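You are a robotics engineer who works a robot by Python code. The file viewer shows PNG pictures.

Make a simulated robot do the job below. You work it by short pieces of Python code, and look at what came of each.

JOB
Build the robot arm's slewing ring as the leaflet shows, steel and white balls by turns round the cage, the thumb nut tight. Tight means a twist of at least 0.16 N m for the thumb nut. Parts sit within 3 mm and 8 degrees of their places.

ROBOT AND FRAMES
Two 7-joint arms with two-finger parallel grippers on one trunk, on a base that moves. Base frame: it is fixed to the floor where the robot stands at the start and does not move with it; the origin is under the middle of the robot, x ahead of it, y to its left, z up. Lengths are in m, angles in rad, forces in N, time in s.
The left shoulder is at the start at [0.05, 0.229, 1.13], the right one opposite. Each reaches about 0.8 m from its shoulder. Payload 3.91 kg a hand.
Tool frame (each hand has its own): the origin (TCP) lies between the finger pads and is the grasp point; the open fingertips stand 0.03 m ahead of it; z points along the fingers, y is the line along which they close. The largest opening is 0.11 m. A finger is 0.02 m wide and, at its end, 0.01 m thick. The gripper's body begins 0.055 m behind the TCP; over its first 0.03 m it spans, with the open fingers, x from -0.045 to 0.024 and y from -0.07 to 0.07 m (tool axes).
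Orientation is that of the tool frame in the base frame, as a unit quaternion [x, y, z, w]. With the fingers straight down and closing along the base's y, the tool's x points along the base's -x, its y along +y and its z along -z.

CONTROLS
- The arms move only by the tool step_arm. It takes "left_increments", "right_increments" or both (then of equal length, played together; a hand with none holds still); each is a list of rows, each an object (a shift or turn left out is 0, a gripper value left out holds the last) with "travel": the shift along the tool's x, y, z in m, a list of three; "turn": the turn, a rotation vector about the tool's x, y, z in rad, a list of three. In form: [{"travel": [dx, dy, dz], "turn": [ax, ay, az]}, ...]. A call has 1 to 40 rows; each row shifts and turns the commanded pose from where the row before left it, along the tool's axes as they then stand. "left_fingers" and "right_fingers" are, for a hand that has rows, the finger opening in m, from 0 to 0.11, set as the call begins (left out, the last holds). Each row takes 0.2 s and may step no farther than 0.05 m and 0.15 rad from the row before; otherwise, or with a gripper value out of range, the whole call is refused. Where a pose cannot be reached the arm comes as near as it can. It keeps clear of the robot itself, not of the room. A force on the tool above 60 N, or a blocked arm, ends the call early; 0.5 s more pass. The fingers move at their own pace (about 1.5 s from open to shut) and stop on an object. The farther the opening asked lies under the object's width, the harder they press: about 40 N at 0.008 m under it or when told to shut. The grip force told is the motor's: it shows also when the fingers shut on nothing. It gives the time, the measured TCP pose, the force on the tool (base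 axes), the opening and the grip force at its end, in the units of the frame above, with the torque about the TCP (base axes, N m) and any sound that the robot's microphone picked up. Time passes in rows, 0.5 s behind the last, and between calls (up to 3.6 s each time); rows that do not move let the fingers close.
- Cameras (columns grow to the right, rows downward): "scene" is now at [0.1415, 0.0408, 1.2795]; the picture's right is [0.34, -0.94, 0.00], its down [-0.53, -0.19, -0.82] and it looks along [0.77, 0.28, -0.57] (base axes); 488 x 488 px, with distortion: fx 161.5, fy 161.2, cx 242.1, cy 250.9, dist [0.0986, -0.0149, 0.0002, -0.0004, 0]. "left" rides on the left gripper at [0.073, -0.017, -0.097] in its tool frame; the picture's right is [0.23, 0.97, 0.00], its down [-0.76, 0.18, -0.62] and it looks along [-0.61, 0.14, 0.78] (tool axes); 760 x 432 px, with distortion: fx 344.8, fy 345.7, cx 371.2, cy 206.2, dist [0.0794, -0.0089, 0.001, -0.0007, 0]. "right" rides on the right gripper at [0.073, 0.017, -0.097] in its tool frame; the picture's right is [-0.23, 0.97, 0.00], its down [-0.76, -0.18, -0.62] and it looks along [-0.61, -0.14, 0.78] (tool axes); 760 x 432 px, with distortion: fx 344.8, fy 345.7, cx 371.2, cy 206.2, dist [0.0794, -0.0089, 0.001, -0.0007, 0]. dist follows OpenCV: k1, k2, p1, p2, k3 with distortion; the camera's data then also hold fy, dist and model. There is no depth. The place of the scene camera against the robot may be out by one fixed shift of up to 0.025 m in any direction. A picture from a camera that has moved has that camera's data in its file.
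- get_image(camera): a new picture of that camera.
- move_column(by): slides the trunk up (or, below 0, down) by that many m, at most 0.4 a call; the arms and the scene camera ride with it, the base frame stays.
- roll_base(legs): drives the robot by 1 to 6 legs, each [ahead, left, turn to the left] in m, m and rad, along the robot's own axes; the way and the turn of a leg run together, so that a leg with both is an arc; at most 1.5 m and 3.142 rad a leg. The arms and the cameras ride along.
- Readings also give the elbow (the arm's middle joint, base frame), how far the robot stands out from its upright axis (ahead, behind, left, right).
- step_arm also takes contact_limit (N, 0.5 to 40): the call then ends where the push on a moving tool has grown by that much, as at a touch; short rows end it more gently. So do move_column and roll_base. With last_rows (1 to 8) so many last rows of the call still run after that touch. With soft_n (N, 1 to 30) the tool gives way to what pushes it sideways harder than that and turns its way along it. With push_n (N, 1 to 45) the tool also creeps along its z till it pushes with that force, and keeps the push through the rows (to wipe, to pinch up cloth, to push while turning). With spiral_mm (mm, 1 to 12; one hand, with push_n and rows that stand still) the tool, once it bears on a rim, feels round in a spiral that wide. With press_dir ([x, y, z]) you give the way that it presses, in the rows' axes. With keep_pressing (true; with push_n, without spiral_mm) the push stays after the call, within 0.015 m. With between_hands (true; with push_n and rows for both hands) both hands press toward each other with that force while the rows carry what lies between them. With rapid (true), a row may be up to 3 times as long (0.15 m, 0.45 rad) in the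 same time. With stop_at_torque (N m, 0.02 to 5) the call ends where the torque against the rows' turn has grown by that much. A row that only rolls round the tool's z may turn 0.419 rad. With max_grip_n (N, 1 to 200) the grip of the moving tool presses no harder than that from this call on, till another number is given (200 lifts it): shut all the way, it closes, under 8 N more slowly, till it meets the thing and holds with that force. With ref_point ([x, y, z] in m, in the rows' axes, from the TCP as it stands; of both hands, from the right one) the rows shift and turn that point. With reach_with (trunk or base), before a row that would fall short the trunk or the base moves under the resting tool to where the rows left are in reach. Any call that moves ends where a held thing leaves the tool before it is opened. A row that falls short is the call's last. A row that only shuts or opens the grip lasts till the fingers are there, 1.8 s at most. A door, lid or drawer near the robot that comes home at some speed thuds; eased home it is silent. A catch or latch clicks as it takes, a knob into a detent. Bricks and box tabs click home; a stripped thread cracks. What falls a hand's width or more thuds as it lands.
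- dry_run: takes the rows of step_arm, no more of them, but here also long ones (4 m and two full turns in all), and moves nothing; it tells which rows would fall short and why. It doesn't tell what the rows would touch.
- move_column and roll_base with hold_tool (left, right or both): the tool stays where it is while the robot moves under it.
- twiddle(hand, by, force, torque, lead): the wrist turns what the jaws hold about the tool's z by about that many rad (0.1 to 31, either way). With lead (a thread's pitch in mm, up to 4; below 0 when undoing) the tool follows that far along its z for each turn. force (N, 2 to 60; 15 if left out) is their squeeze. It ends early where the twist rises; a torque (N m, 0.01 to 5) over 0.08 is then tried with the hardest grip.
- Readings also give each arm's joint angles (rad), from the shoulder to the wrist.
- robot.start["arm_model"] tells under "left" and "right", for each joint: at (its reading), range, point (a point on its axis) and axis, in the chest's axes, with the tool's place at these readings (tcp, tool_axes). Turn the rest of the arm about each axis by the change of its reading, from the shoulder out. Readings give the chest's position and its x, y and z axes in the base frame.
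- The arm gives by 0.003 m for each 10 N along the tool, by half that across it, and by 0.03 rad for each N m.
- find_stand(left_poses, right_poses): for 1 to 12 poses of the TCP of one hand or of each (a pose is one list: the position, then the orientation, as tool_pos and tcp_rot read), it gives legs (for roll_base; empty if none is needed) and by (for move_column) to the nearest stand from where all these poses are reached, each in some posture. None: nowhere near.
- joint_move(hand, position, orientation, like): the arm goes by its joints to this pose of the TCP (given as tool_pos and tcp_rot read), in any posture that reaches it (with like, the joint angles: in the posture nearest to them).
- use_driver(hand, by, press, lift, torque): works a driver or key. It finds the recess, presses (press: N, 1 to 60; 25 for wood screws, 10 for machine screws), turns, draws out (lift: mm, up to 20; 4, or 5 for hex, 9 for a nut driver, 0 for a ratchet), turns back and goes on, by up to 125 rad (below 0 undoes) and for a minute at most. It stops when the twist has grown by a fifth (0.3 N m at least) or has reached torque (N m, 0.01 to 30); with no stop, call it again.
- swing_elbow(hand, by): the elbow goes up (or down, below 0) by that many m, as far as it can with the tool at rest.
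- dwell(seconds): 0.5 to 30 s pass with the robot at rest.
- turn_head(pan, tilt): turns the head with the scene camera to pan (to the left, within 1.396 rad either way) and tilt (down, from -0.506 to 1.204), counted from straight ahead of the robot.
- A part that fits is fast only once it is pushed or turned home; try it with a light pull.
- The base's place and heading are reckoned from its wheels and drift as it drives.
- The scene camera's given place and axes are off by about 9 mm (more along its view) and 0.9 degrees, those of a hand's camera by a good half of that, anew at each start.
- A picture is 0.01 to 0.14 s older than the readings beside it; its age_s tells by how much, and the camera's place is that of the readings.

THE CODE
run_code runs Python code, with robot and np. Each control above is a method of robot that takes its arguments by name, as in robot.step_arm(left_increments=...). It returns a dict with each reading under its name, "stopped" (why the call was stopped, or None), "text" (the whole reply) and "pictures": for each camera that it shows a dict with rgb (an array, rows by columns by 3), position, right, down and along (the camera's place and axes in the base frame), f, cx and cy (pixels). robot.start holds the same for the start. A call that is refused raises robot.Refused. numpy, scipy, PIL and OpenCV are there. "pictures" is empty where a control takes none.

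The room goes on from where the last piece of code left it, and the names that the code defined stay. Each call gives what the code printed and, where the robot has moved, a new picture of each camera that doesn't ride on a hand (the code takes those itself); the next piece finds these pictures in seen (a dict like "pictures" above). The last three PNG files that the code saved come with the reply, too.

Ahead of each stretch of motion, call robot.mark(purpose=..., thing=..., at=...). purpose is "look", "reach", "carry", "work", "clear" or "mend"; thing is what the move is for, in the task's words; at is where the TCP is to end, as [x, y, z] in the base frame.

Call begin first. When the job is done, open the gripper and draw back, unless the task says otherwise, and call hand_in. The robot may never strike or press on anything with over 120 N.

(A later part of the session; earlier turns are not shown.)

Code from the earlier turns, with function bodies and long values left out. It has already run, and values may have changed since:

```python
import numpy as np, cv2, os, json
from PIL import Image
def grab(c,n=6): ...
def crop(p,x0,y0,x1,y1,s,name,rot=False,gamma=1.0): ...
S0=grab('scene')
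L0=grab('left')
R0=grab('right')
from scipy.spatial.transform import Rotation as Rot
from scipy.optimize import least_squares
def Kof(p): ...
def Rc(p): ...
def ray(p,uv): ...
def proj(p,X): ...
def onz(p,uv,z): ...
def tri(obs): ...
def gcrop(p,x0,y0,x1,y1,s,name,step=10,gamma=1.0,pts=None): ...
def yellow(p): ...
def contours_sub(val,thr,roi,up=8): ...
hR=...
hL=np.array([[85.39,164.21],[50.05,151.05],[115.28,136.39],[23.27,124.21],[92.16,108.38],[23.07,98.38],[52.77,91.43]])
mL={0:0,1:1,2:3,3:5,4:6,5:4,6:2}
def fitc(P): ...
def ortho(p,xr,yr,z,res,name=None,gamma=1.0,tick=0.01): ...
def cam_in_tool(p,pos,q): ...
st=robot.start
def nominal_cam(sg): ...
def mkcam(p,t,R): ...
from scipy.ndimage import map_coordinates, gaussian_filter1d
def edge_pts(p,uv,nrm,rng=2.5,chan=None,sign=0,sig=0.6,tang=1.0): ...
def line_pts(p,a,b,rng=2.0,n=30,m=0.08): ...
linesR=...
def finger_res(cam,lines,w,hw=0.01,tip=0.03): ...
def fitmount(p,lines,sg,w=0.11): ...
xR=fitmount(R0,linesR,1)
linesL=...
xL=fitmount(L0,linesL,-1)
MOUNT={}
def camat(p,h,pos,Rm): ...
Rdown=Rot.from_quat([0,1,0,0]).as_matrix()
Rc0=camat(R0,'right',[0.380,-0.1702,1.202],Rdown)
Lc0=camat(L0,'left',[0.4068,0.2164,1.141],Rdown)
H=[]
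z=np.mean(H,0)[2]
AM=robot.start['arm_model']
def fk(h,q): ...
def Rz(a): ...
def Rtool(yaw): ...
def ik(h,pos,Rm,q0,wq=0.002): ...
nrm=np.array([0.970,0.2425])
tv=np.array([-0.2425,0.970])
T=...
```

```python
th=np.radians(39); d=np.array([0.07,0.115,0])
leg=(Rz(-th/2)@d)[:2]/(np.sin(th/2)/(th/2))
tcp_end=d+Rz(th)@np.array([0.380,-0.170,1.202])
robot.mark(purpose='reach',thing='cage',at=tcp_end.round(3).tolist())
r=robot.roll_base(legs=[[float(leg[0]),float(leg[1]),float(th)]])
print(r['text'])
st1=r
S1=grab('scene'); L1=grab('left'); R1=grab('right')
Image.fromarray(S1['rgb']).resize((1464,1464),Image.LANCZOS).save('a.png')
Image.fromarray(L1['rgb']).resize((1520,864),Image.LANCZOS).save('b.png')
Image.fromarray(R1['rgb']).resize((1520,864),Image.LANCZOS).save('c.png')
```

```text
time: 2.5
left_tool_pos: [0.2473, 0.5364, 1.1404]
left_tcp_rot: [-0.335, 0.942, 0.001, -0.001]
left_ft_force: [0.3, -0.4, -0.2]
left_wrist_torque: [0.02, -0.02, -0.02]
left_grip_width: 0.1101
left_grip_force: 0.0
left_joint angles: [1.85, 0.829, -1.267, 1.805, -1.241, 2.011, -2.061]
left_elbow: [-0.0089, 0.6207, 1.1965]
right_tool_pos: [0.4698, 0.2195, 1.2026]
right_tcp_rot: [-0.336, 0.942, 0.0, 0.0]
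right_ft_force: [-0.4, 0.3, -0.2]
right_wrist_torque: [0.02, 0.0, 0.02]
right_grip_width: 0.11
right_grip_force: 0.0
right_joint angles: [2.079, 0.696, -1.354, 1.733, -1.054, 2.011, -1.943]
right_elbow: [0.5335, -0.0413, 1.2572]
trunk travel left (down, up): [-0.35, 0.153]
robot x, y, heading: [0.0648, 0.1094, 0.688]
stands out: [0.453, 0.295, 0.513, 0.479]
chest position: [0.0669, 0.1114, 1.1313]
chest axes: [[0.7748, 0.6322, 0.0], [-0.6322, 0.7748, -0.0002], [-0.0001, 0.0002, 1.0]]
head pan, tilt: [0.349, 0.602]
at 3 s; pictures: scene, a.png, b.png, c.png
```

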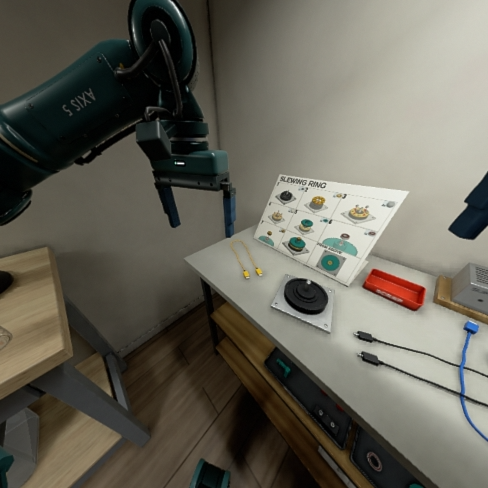

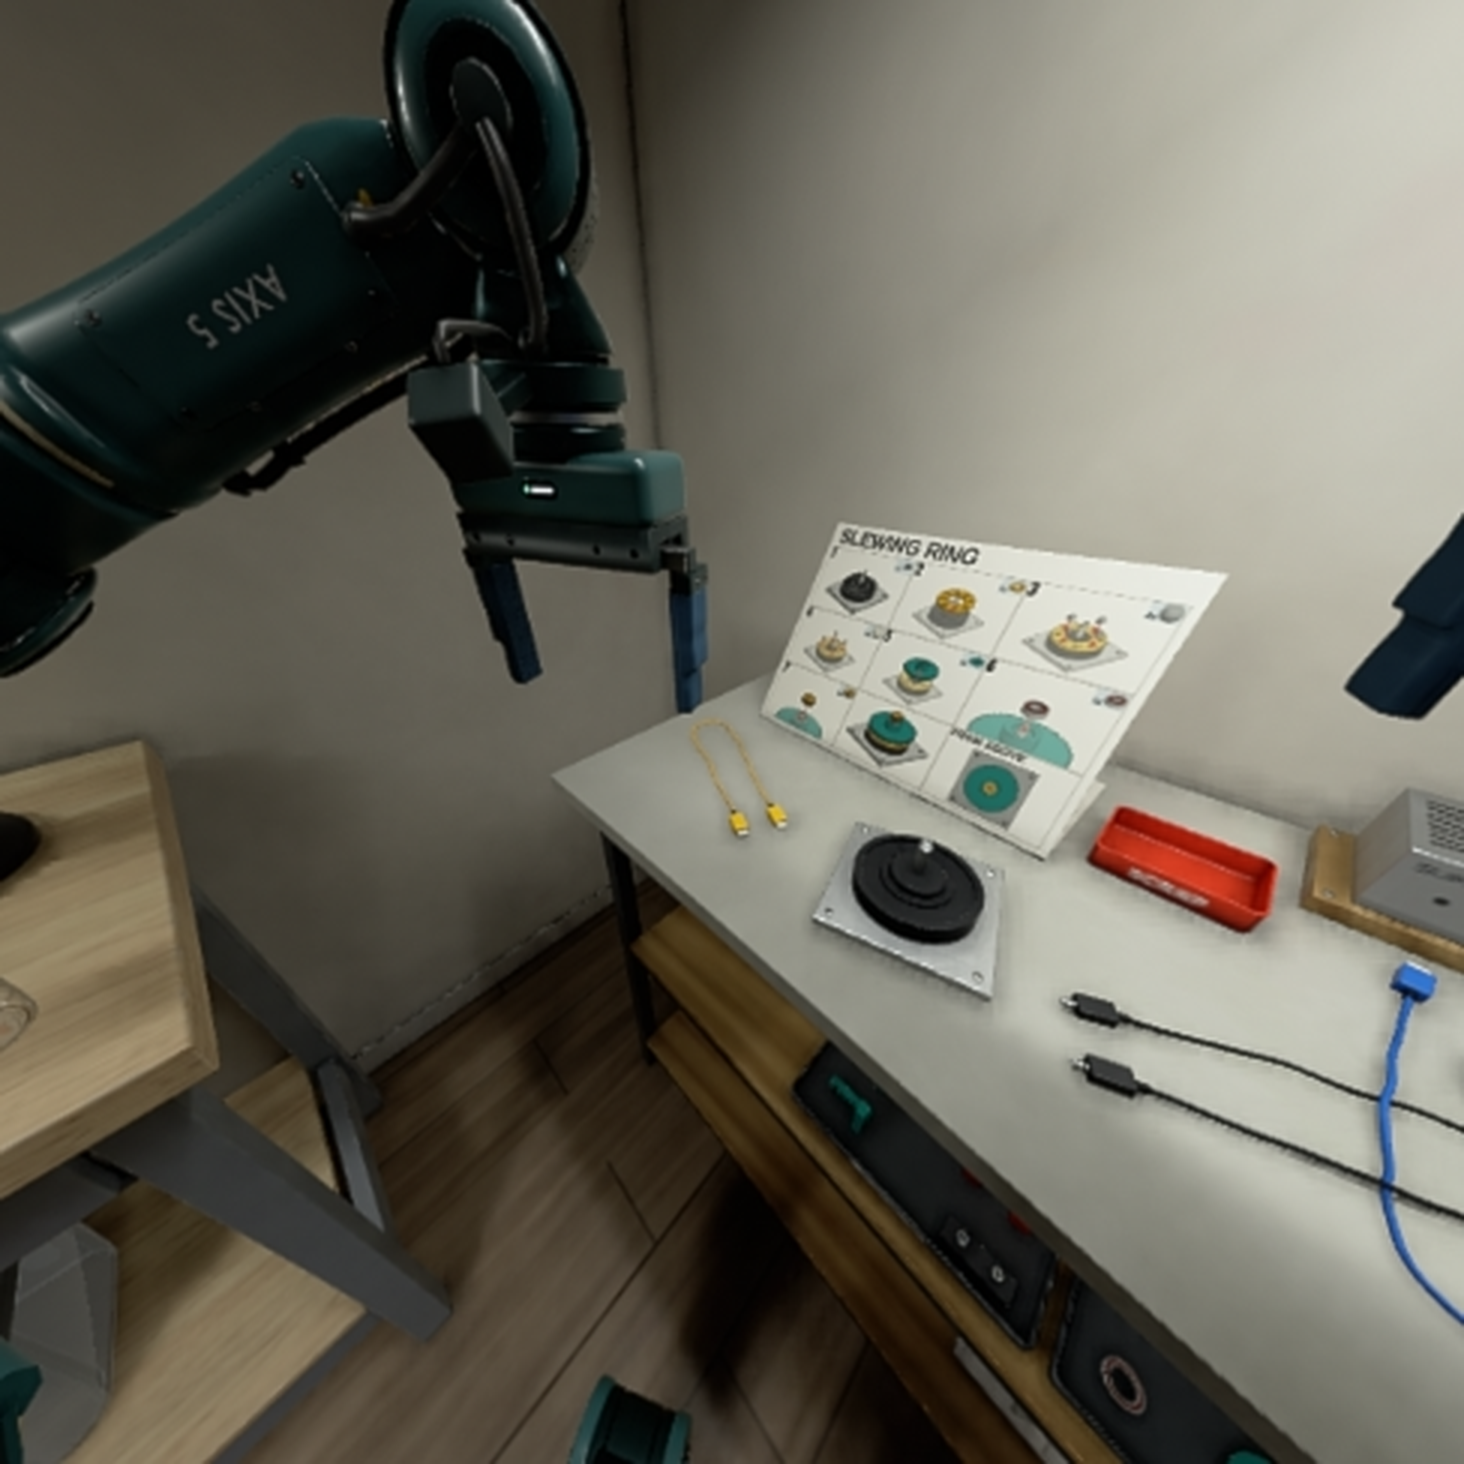

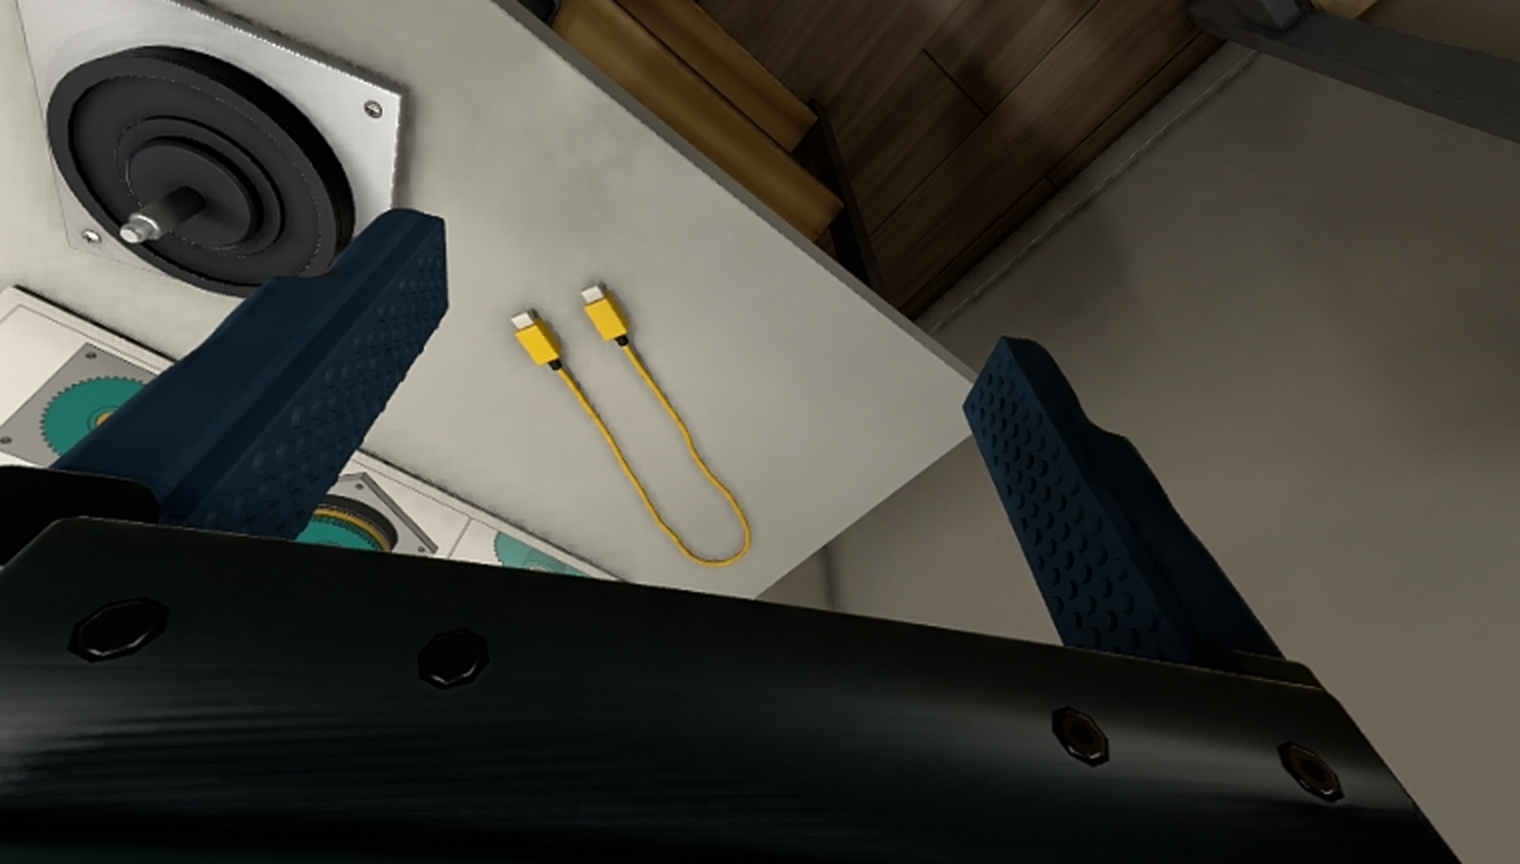

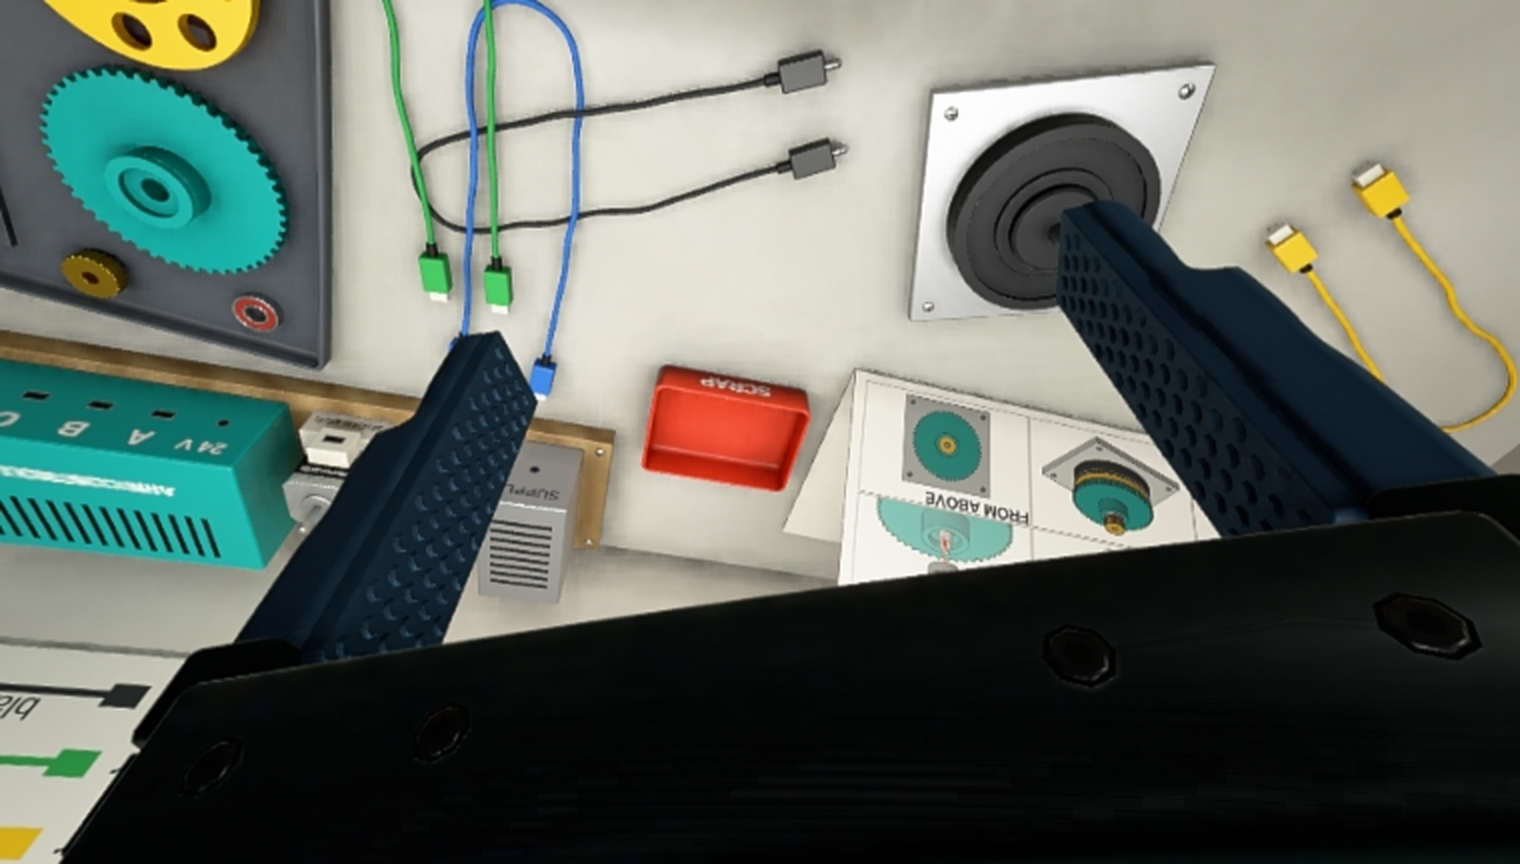

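```python
crop(S1,250,170,412,290,9,'a.png')
gcrop(L1,0,0,220,160,6,'b.png',gamma=0.6)
crop(R1,415,180,610,295,7,'c.png',rot=True)
```

```text
at 3 s; pictures: a.png, b.png, c.png
```

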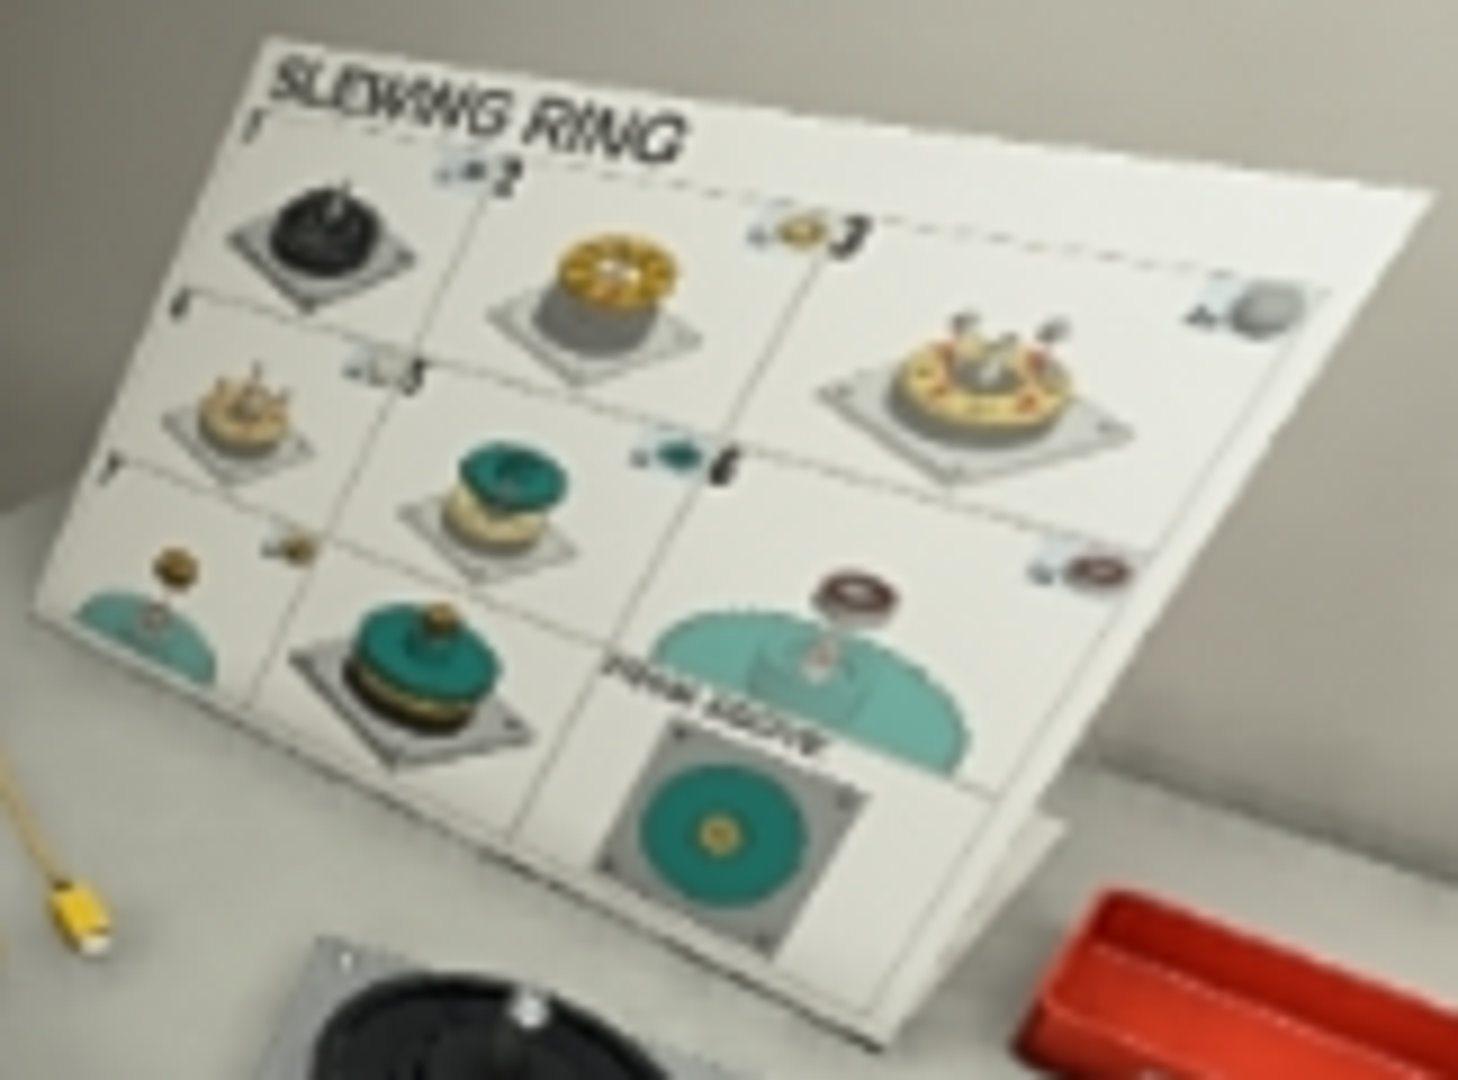

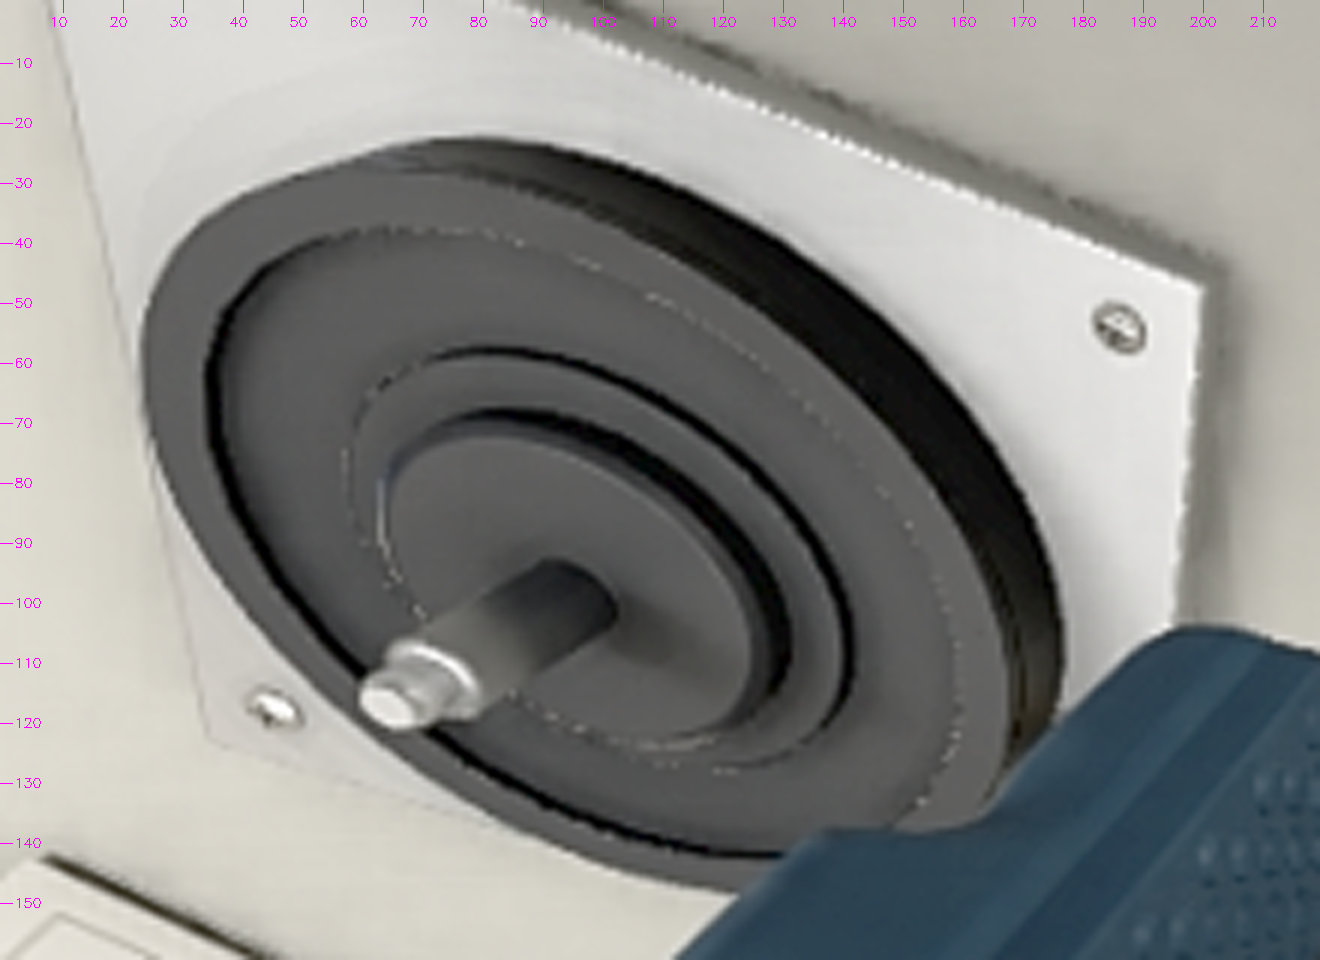

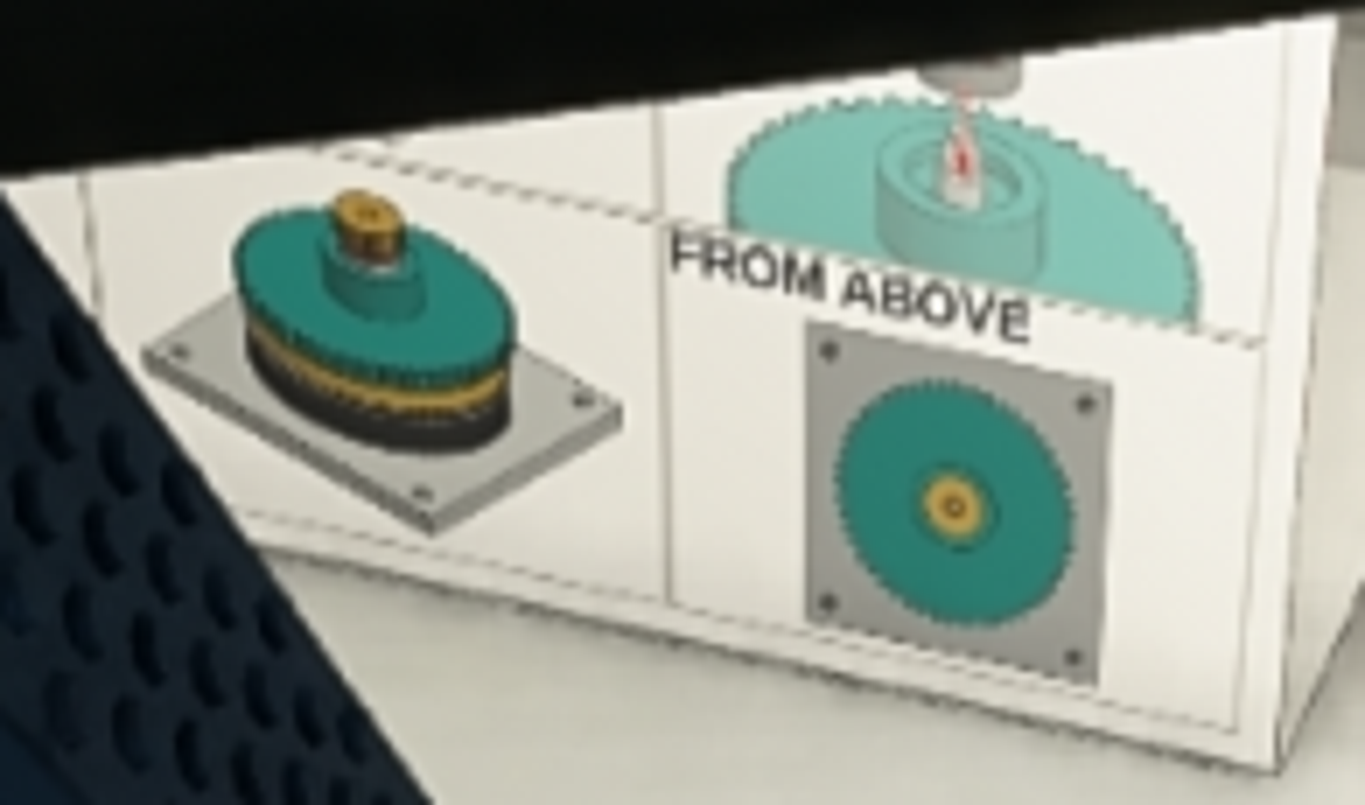

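```python
def tool_from_pic(p,sg):
    t,R=nominal_cam(sg); Rm=Rc(p)@R.T
    return p['position']-Rm@t,Rm
for nm,p,sg,rd,h in (('R0',R0,1,st,'right'),('L0',L0,-1,st,'left'),('R1',R1,1,st1,'right'),('L1',L1,-1,st1,'left')):
    pos,Rm=tool_from_pic(p,sg)
    print(nm,pos,np.array(rd[h+'_tool_pos']),Rot.from_matrix(Rm@Rdown.T).as_rotvec(),Rot.from_matrix(Rot.from_quat(rd[h+'_tcp_rot']).as_matrix()@Rdown.T).as_rotvec())
print(st1['right_tcp_rot'],st1['right_joint angles'])
yaw1=0.685
Rc1=camat(R1,'right',[0.4698,0.2195,1.2022],Rtool(yaw1)); Lc1=camat(L1,'left',[0.2473,0.5364,1.141],Rtool(yaw1))
print('bearing',tri([(Rc0,(522.7,247.5)),(Rc1,(127.5,156.5))]),tri([(Lc0,(162.4,261.3)),(Rc1,(127.5,156.5))]))
print('screw',tri([(Lc1,(186,54.3)),(Rc1,(593.2,45.3))]),tri([(Lc1,(186,54.3)),(Lc0,(594.5,78))]))
print('screw',tri([(Lc1,(45.3,117.6)),(Rc1,(464,153))]),tri([(Lc1,(45.3,117.6)),(Lc0,(477.7,201))]))
print('post',tri([(Lc1,(64.8,117.8)),(Lc0,(553.8,182.7))]))
```

```text
R0 [ 0.3795 -0.1699  1.2016] [ 0.3796 -0.1705  1.2015] [-0.0003  0.0005  0.    ] [0.    0.002 0.   ]
L0 [0.4052 0.2157 1.1419] [0.4076 0.2176 1.1401] [-0.0009 -0.0017  0.0003] [0. 0. 0.]
R1 [0.4692 0.2199 1.2028] [0.4698 0.2195 1.2026] [-0.0005 -0.0004  0.6824] [0.     0.     0.6852]
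L1 [0.2454 0.5365 1.1414] [0.2473 0.5364 1.1404] [ 0.0009 -0.0004  0.6855] [0.002  0.002  0.6834]
[-0.336, 0.942, 0.0, 0.0] [2.079, 0.696, -1.354, 1.733, -1.054, 2.011, -1.943]
bearing (array([ 0.7839, -0.0102,  0.8711]), [0.5, 0.5]) (array([ 0.7882, -0.0125,  0.8656]), [0.1, 0.1])
screw (array([0.401 , 0.4493, 0.8719]), [0.2, 0.2]) (array([0.4022, 0.4495, 0.8716]), [1.2, 1.2])
screw (array([0.5717, 0.4021, 0.8722]), [0.7, 0.7]) (array([0.5728, 0.4017, 0.8713]), [0.8, 0.8])
post (array([0.4881, 0.4263, 0.9421]), [0.8, 0.8])
at 3 s; pictures: none, as the robot has not moved
```

```python
from scipy.spatial.transform import Slerp
CMD={'right':[np.array([0.4695,0.2197,1.2024]),Rtool(0.684)],'left':[np.array([0.2463,0.5364,1.141]),Rtool(0.684)]}
LOG=[]
def rows_from(p0,R0_,poses):
    rows=[];p,R=p0,R0_
    for p1,R1_ in poses:
        rows.append({'travel':(R.T@(p1-p)).tolist(),'turn':Rot.from_matrix(R.T@R1_).as_rotvec().tolist()}); p,R=p1,R1_
    return rows
def path(p0,R0_,wps,R1_,vmax=0.22,acc=0.5,blend=0.03,wmax=0.6,rot=(0.0,1.0),vend=None):
    P=[np.array(p0,float)]+[np.array(w,float) for w in wps]
    pts=[P[0]]
    for i in range(1,len(P)-1):
        a,b,c=P[i-1],P[i],P[i+1]; la,lb=np.linalg.norm(b-a),np.linalg.norm(c-b)
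        bl=blend[i-1] if hasattr(blend,'__len__') else blend
        ra=min(bl,la*(0.8 if i==1 else 0.5)); rb=min(bl,lb*(0.8 if i==len(P)-2 else 0.5))
        s=b+(a-b)/la*ra; e=b+(c-b)/lb*rb
        for t in np.linspace(0,1,20): pts.append((1-t)**2*s+2*t*(1-t)*b+t*t*e)
    pts.append(P[-1]); pts=np.array(pts)
    S=np.r_[0,np.cumsum(np.linalg.norm(np.diff(pts,axis=0),axis=1))]; Lg=S[-1]
    rv=Rot.from_matrix(R0_.T@R1_).as_rotvec(); ang=np.linalg.norm(rv)
    v=min(vmax,np.sqrt(max(Lg,1e-6)*acc)); T=Lg/v+v/acc
    n=max(1,int(np.ceil(T/0.2)))
    while True:
        fr=min(0.5,(v/acc)/T); t=np.arange(1,n+1)/n; vp=1/(1-fr)
        u=np.where(t<fr,vp*t*t/(2*fr),np.where(t>1-fr,1-vp*(1-t)**2/(2*fr),vp*(t-fr/2)))
        w=np.clip((u-rot[0])/(rot[1]-rot[0]),0,1)
        if (np.diff(np.r_[0,w])*ang).max()<=min(0.148,wmax*0.2+0.02) and (np.diff(np.r_[0,u])*Lg).max()<=0.049: break
        n+=1
    return [(np.array([np.interp(ui*Lg,S,pts[:,k]) for k in range(3)]),R0_@Rot.from_rotvec(rv*wi).as_matrix()) for ui,wi in zip(u,w)]
def show(r,h='right'):
    p=np.array(r[h+'_tool_pos']); e=Rot.from_matrix(Rot.from_quat(r[h+'_tcp_rot']).as_matrix()@CMD[h][1].T).as_rotvec()
    print('t',r['time'],'stop',r['stopped'],'pos',p,'d(mm)',((p-CMD[h][0])*1000).round(1),'drot',e.round(3),'F',r[h+'_ft_force'],'T',r[h+'_wrist_torque'],'w',r[h+'_grip_width'],'gf',r[h+'_grip_force'])
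    print('   q',r[h+'_joint angles'],'elbow',r[h+'_elbow'],'chest z',r['chest position'][2])
    known=('time','left_','right_','trunk','robot x','stands','chest','head')
    for l in r['text'].split('\n'):
        if not l.startswith(known): print('   >>',l)
def play(poses,h='right',fingers=None,dry=False,**kw):
    global last
    rows=rows_from(CMD[h][0],CMD[h][1],poses)
    if dry:
        print(len(rows),robot.dry_run(**{h+'_increments':rows})['text']); return
    a={h+'_increments':rows}; a.update(kw)
    if fingers is not None: a[h+'_fingers']=float(fingers)
    r=robot.step_arm(**a); CMD[h]=[poses[-1][0].copy(),poses[-1][1].copy()]; last=r
    LOG.append((h,CMD[h][0].copy(),CMD[h][1].copy(),{k:v for k,v in r.items() if k!='pictures'}))
    show(r,h); return r
def go(wps,R1_=None,h='right',fingers=None,dry=False,pk={},**kw):
    R1_=CMD[h][1] if R1_ is None else R1_
    return play(path(CMD[h][0],CMD[h][1],wps,R1_,**pk),h,fingers,dry,**kw)
def hold(n,h='right',fingers=None,**kw):
    return play([(CMD[h][0],CMD[h][1])]*n,h,fingers,**kw)
def snap(h='right',n=4):
    p=grab(h,n); p['cmd']=(CMD[h][0].copy(),CMD[h][1].copy()); p['rd']={k:v for k,v in last.items() if k!='pictures'}; p['hand']=h
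    return p
def big(p,name,s=2,gamma=1.0):
    im=p['rgb']
    if gamma!=1.0: im=(255*(im/255.)**gamma).astype(np.uint8)
    Image.fromarray(im).resize((int(im.shape[1]*s),int(im.shape[0]*s)),Image.BICUBIC).save(name)
go([[0.568,-0.108,0.975]],Rtool(np.radians(5)),dry=True)
```

```text
12 every row is in reach
at 3 s; pictures: scene
```

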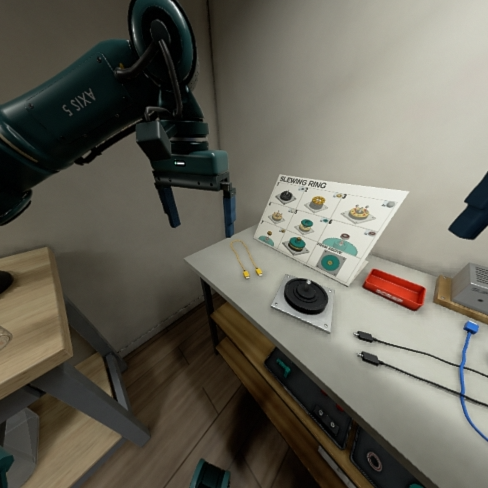

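```python
robot.mark(purpose='reach',thing='cage',at=[0.586,-0.110,0.90])
r=go([[0.568,-0.108,0.975]],Rtool(np.radians(5)),fingers=0.044)
R2=snap(); big(R2,'a.png',gamma=0.7)
L2=grab('left'); big(L2,'b.png',1)
print(tool_from_pic(R2,1))
```

```text
t 5.3 stop None pos [ 0.5688 -0.1062  0.9743] d(mm) [ 0.8  1.8 -0.7] drot [0.004 0.    0.007] F [0.5, 0.2, 0.0] T [-0.02, -0.02, 0.0] w 0.0438 gf 0.2
   q [1.89, 1.951, -1.676, 2.138, -1.562, 1.792, -2.354] elbow [0.3663, -0.3202, 1.0968] chest z 1.1309
   >> right joints allow a turn about the tool's z of: [5.236, -0.524]
(array([ 0.5695, -0.106 ,  0.9753]), array([[-0.9959, -0.0907, -0.0001],
       [-0.0907,  0.9958,  0.0073],
       [-0.0006,  0.0073, -1.    ]]))
at 5 s; pictures: scene, a.png, b.png
```

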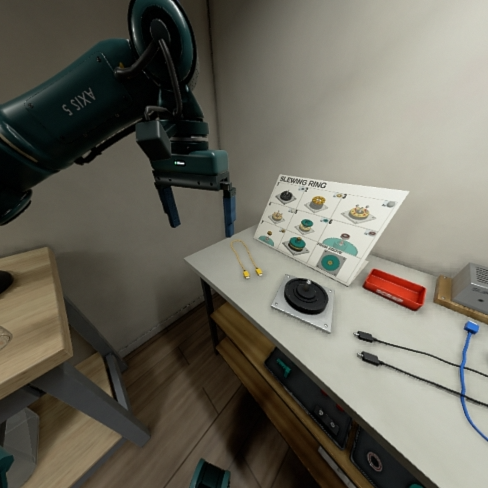

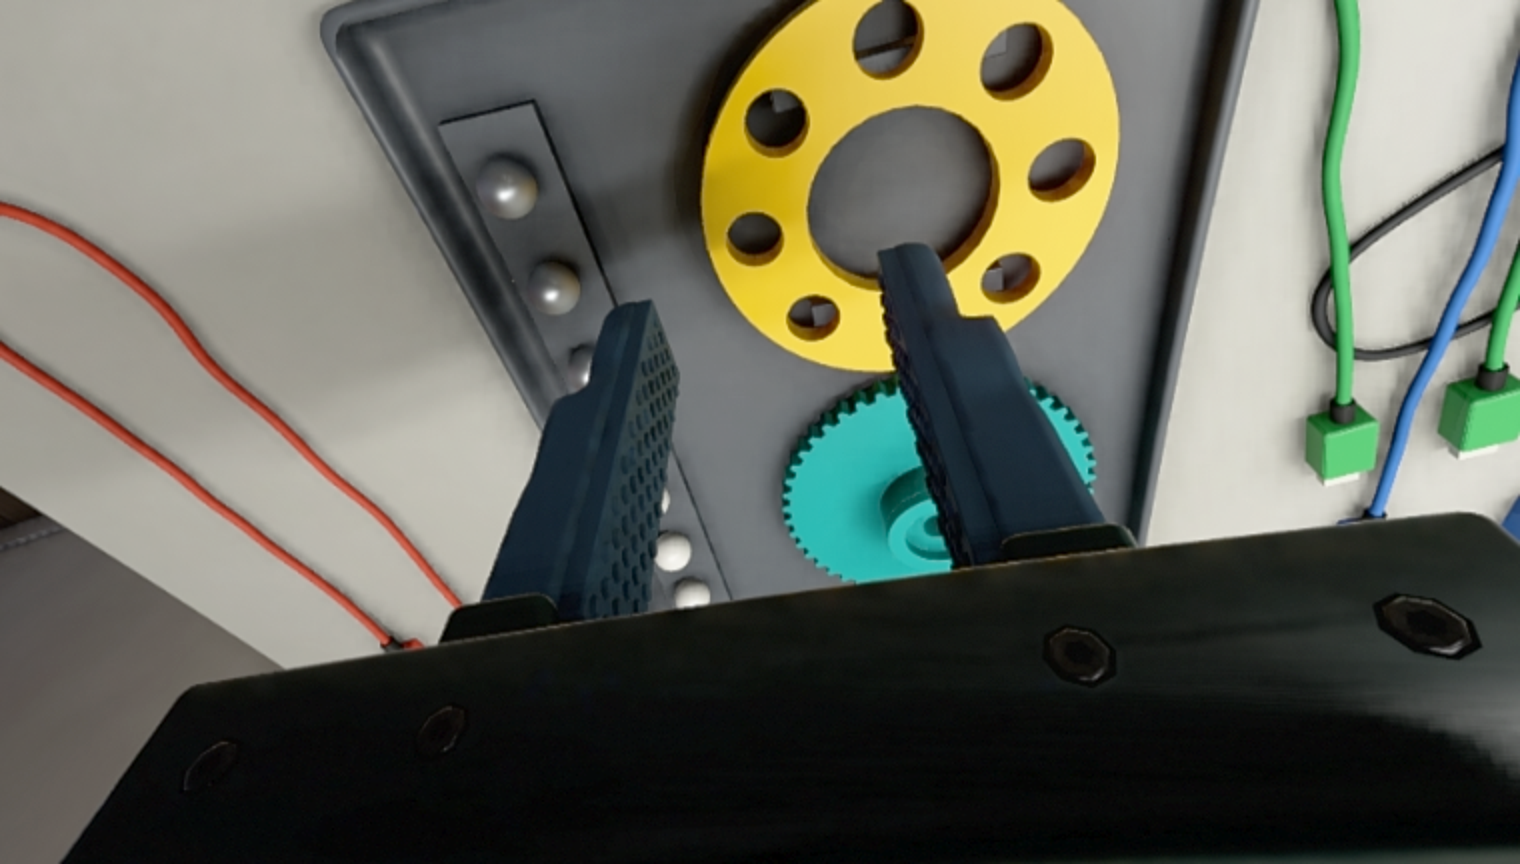

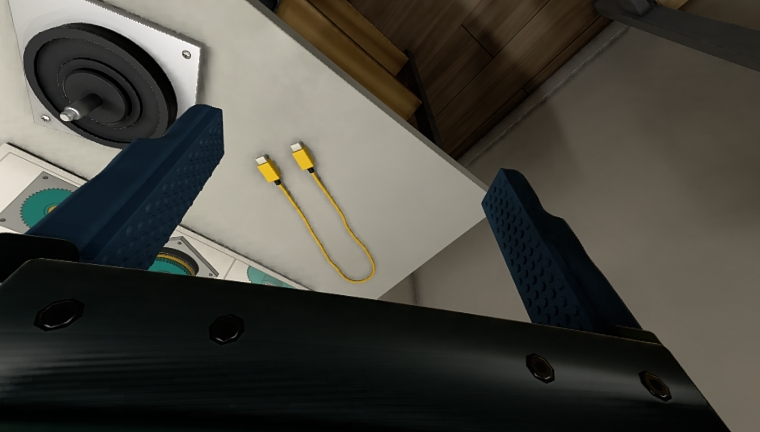

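```python
SG={'right':1,'left':-1}
VIEWS={}
def addview(name,p,h,w,rd=None,stand=1):
    pos,Rm=tool_from_pic(p,SG[h])
    if rd is not None: pos=(pos+np.array(rd[h+'_tool_pos']))/2
    VIEWS[name]=dict(p=p,h=h,w=w,pos=pos,R=Rm,stand=stand)
    for k in range(6): PAR.setdefault(f'{name}.d{k}',0.0); PRI[f'{name}.d{k}']=(0.0,0.0006 if k<3 else 0.0012)
PAR={};PRI={}
def setp(k,v,sig=None):
    PAR[k]=float(v)
    if sig is not None: PRI[k]=(float(v),sig)
for h,x in (('right',xR),('left',xL)):
    for k in range(6): setp(f'{h}.m{k}',0,0.004 if k<3 else 0.008); PAR[f'{h}.m{k}']=x[k]
setp('tip',0.03,0.003); setp('hw',0.0097,0.001); setp('rec',0.0002,0.0005)
for k,s in enumerate((0.004,0.004,0.008)): setp(f'roll{k}',0,s)
addview('R0',R0,'right',0.11,st,0); addview('L0',L0,'left',0.11,st,0)
addview('R1',R1,'right',0.11,st1); addview('L1',L1,'left',0.11,st1); addview('R2',R2,'right',0.044,R2['rd'])
def mount(h,P=None):
    P=P or PAR; t0,R_=nominal_cam(SG[h]); m=[P[f'{h}.m{k}'] for k in range(6)]
    return t0+m[:3],Rot.from_rotvec(m[3:]).as_matrix()@R_
def toolpose(n,P=None):
    P=P or PAR; V=VIEWS[n]; d=[P[f'{n}.d{k}'] for k in range(6)]
    pos=V['pos']+d[:3]; Rm=Rot.from_rotvec(d[3:]).as_matrix()@V['R']
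    if V['stand']==0:
        Q=Rz(P['roll2']); pos=Q@pos+[P['roll0'],P['roll1'],0]; Rm=Q@Rm
    return pos,Rm
def vcam(n,P=None):
    V=VIEWS[n]; t,R=mount(V['h'],P); pos,Rm=toolpose(n,P)
    return mkcam(V['p'],pos+Rm@t,Rm@R)
def tcam(n,P=None):
    V=VIEWS[n]; t,R=mount(V['h'],P); return mkcam(V['p'],t,R)
def gmask(n,grow=3):
    V=VIEWS[n]; c=tcam(n); m=np.zeros((432,760),np.uint8); w=V['w']; tp=PAR['tip']
    for s in (1,-1):
        for (z0,z1,t) in ((0.01,tp,0.0095),(-0.045,tp-0.019,0.0165),(-0.055,-0.02,0.02)):
            B=[[x,s*y,z] for x in (-0.01,0.01) for y in (w/2-0.0003,w/2+t) for z in np.linspace(z0,z1,4)]
            cv2.fillConvexPoly(m,cv2.convexHull(np.round(proj(c,B)).astype(np.int32)),1)
    poly=[(0,356),(95,341),(740,254),(760,250),(760,432),(0,432)] if V['h']=='right' else [(0,232),(70,238),(80,260),(660,342),(760,356),(760,432),(0,432)]
    cv2.fillPoly(m,[np.array(poly,np.int32)],1)
    m=cv2.dilate(m,np.ones((2*grow+1,2*grow+1),np.uint8)); m[:4]=1;m[-4:]=1;m[:,:4]=1;m[:,-4:]=1
    return m
def npts(p,uv):
    n=cv2.undistortPointsIter(np.asarray(uv,float).reshape(-1,1,2),Kof(p),np.asarray(p['dist'],float),None,None,(3,50,1e-10)).reshape(-1,2)
    d=np.c_[n,np.ones(len(n))]; return d/np.linalg.norm(d,axis=1,keepdims=True)
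CIRC={}   # name -> f(P)=(x,y,z,r)
OBS={}    # key -> dict
def circ_uv(c,C,a): return proj(c,np.c_[C[0]+C[3]*np.cos(a),C[1]+C[3]*np.sin(a),np.full(len(a),C[2])])
def assoc(n,cn,rng=2.0,arc=None,smin=4,chan=None,sign=0,bias=None,sig=0.3,cam=None,mask=None):
    """arc=(mid,half) in degrees measured from the direction toward the camera"""
    c=cam or vcam(n); C=CIRC[cn](PAR); p=VIEWS[n]['p']
    u=circ_uv(c,C,np.linspace(0,2*np.pi,60)); per=np.linalg.norm(np.diff(u,axis=0),axis=1).sum()
    a=np.linspace(0,2*np.pi,int(np.clip(per/3,16,150)),endpoint=False)
    if arc is not None:
        a0=np.arctan2(c['position'][1]-C[1],c['position'][0]-C[0])
        arcs=arc if isinstance(arc,list) else [arc]
        a=a[np.any([np.abs((a-a0-np.radians(m)+np.pi)%(2*np.pi)-np.pi)<=np.radians(hf) for m,hf in arcs],0)]
    uv=circ_uv(c,C,a); tg=circ_uv(c,C,a+1e-3)-uv; tg/=np.linalg.norm(tg,axis=1,keepdims=True); nr=np.c_[-tg[:,1],tg[:,0]]
    dr=(circ_uv(c,(C[0],C[1],C[2],C[3]+1e-4),a)-uv)/1e-4; sc=(dr*nr).sum(1); nr*=np.sign(sc)[:,None]; sc=np.abs(sc)
    m=gmask(n) if mask is None else mask; ok=(uv[:,0]>3)&(uv[:,0]<755)&(uv[:,1]>3)&(uv[:,1]<427)
    ok[ok]=m[np.round(uv[ok,1]).astype(int),np.round(uv[ok,0]).astype(int)]==0
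    OBS.pop((n,cn),None)
    if ok.sum()<4: return 0
    q,s=edge_pts(p,uv[ok],nr[ok],rng,chan,sign,tang=0.5 if per<80 else 1.0); k=s>smin
    if k.sum()<4: return 0
    OBS[(n,cn)]=dict(t='c',v=n,c=cn,uv=q[k],d=npts(p,q[k]),sc=sc[ok][k],bias=bias,sig=sig*max(1,np.sqrt(k.sum()/25)))
    if bias: setp(bias[0],PAR.get(bias[0],0)); PRI[bias[0]]=(0,0.3)
    return int(k.sum())
def addpt(n,pn,uv,sig=0.5):
    OBS[(n,pn)]=dict(t='p',v=n,c=pn,uv=np.array([uv],float),d=npts(VIEWS[n]['p'],[uv]),sig=sig)
def addfing(n,lines):
    for i,(s,k,sx,uv) in enumerate(lines): OBS[(n,f'f{i}')]=dict(t='f',v=n,s=s,k=k,sx=sx,uv=uv,d=npts(VIEWS[n]['p'],uv),sig=0.25*max(1,np.sqrt(len(uv)/4)))
def resid(P,keys):
    cams={};out=[]
    for key in keys:
        o=OBS[key]; n=o['v']
        if n not in cams:
            t,R=mount(VIEWS[n]['h'],P); pos,Rm=toolpose(n,P); cams[n]=(pos+Rm@t,Rm@R,t,R)
        O,R,t,Rt=cams[n]
        if o['t']=='c':
            C=CIRC[o['c']](P); d=o['d']@R.T; X=O+d*((C[2]-O[2])/d[:,2])[:,None]
            r=(np.hypot(X[:,0]-C[0],X[:,1]-C[1])-C[3])*o['sc']
            if o['bias']: r=r-o['bias'][1]*P[o['bias'][0]]
        elif o['t']=='s':
            C=CIRC[o['c']](P); v=np.array(C[:3])-O; D=np.linalg.norm(v)
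            r=(np.arccos(np.clip((o['d']@R.T)@v/D,-1,1))-np.arcsin(C[3]/D))*345
        elif o['t']=='p':
            v=R.T@(np.array(CIRC[o['c']](P)[:3])-O); r=(v[:2]/v[2]-o['d'][0,:2]/o['d'][0,2])*345
        else:
            y=o['s']*(VIEWS[n]['w']/2+P['rec'])
            Pt,D=(np.array([o['sx']*P['hw'],y,0]),np.array([0,0,1.])) if o['k']=='x' else (np.array([0,y,P['tip']]),np.array([1.,0,0]))
            nn=np.cross(Pt-t,D); r=(o['d']@Rt.T)@nn/np.linalg.norm(nn)*345
        out.append(r)
    return out
def solve(free=None,views=None,rep=False):
    global SD
    keys=[k for k in OBS if views is None or k[0] in views]
    names=[k for k in PAR if free is None or any(k.startswith(f) for f in free)]
    pn=[k for k in names if k in PRI]; x0=np.array([PAR[k] for k in names])
    sgs=[OBS[k]['sig'] for k in keys]
    def f(x):
        P=dict(PAR); P.update(zip(names,x0+x*1e-3))
        rs=[np.sign(r)*np.sqrt(np.log1p((r/0.5)**2))*0.5/s if OBS[k]['t']!='p' else r/s for k,r,s in zip(keys,resid(P,keys),sgs)]
        return np.r_[np.concatenate(rs),[(P[k]-PRI[k][0])/PRI[k][1] for k in pn],x*1e-3]
    s=least_squares(f,np.zeros(len(names)),method='lm',diff_step=None,max_nfev=40*len(names),xtol=1e-6,ftol=1e-6)
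    PAR.update(zip(names,x0+s.x*1e-3))
    SD=dict(zip(names,np.sqrt(np.diag(np.linalg.inv(s.jac.T@s.jac)))*1e-3))
    if rep:
        for k,r in zip(keys,resid(PAR,keys)): print(k,len(r),'%.2f %.2f'%(np.mean(r),np.std(r)),end=' | ')
        print()
    print('cost',round(2*s.cost,1),'n',len(s.fun))
def pp(*pre): print('  '.join('%s=%.2f(%.2f)'%(k,PAR[k]*1000,SD.get(k,np.nan)*1000) for k in PAR if any(k.startswith(f) for f in pre)))
def overlay(n,names,box,s,fn,gamma=0.7,obs=True):
    c=vcam(n); x0,y0,x1,y1=box; im=VIEWS[n]['p']['rgb'][y0:y1,x0:x1]; im=(255*(im/255.)**gamma).astype(np.uint8)
    im=cv2.resize(im,None,fx=s,fy=s,interpolation=cv2.INTER_CUBIC)
    f=lambda u:(int(round((u[0]-x0+0.5)*s-0.5)),int(round((u[1]-y0+0.5)*s-0.5)))
    for cn in names:
        for u in circ_uv(c,CIRC[cn](PAR),np.linspace(0,2*np.pi,48,endpoint=False)):
            if np.abs(u).max()<3000: cv2.circle(im,f(u),1,(255,0,255),-1)
        if obs and (n,cn) in OBS:
            for u in OBS[(n,cn)]['uv']: cv2.circle(im,f(u),1,(0,255,0),-1)
    Image.fromarray(im).save(fn)
# initial triangulation of the cage from R0,R2
h2=np.array([(888,38),(776,122),(754,238),(813,318),(1011,278),(1062,170),(1016,61)])/2-0.25
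idx=[4,3,2,1,7,6,5]
for u,i in zip(h2,idx): print(tri([(vcam('R2'),u),(vcam('R0'),hR[i])]))
gcrop(R2,220,110,560,330,4,'a.png',gamma=0.5)
```

```text
(array([ 0.5373, -0.072 ,  0.8788]), [0.1, 0.1])
(array([ 0.552 , -0.1004,  0.8783]), [0.1, 0.1])
(array([ 0.5823, -0.1102,  0.8786]), [0.1, 0.1])
(array([ 0.612 , -0.0954,  0.8772]), [0.2, 0.2])
(array([ 0.6075, -0.0358,  0.8766]), [0.3, 0.3])
(array([ 0.5761, -0.0264,  0.8779]), [0.2, 0.2])
(array([ 0.5473, -0.0414,  0.8783]), [0.1, 0.1])
at 5 s; pictures: a.png
```

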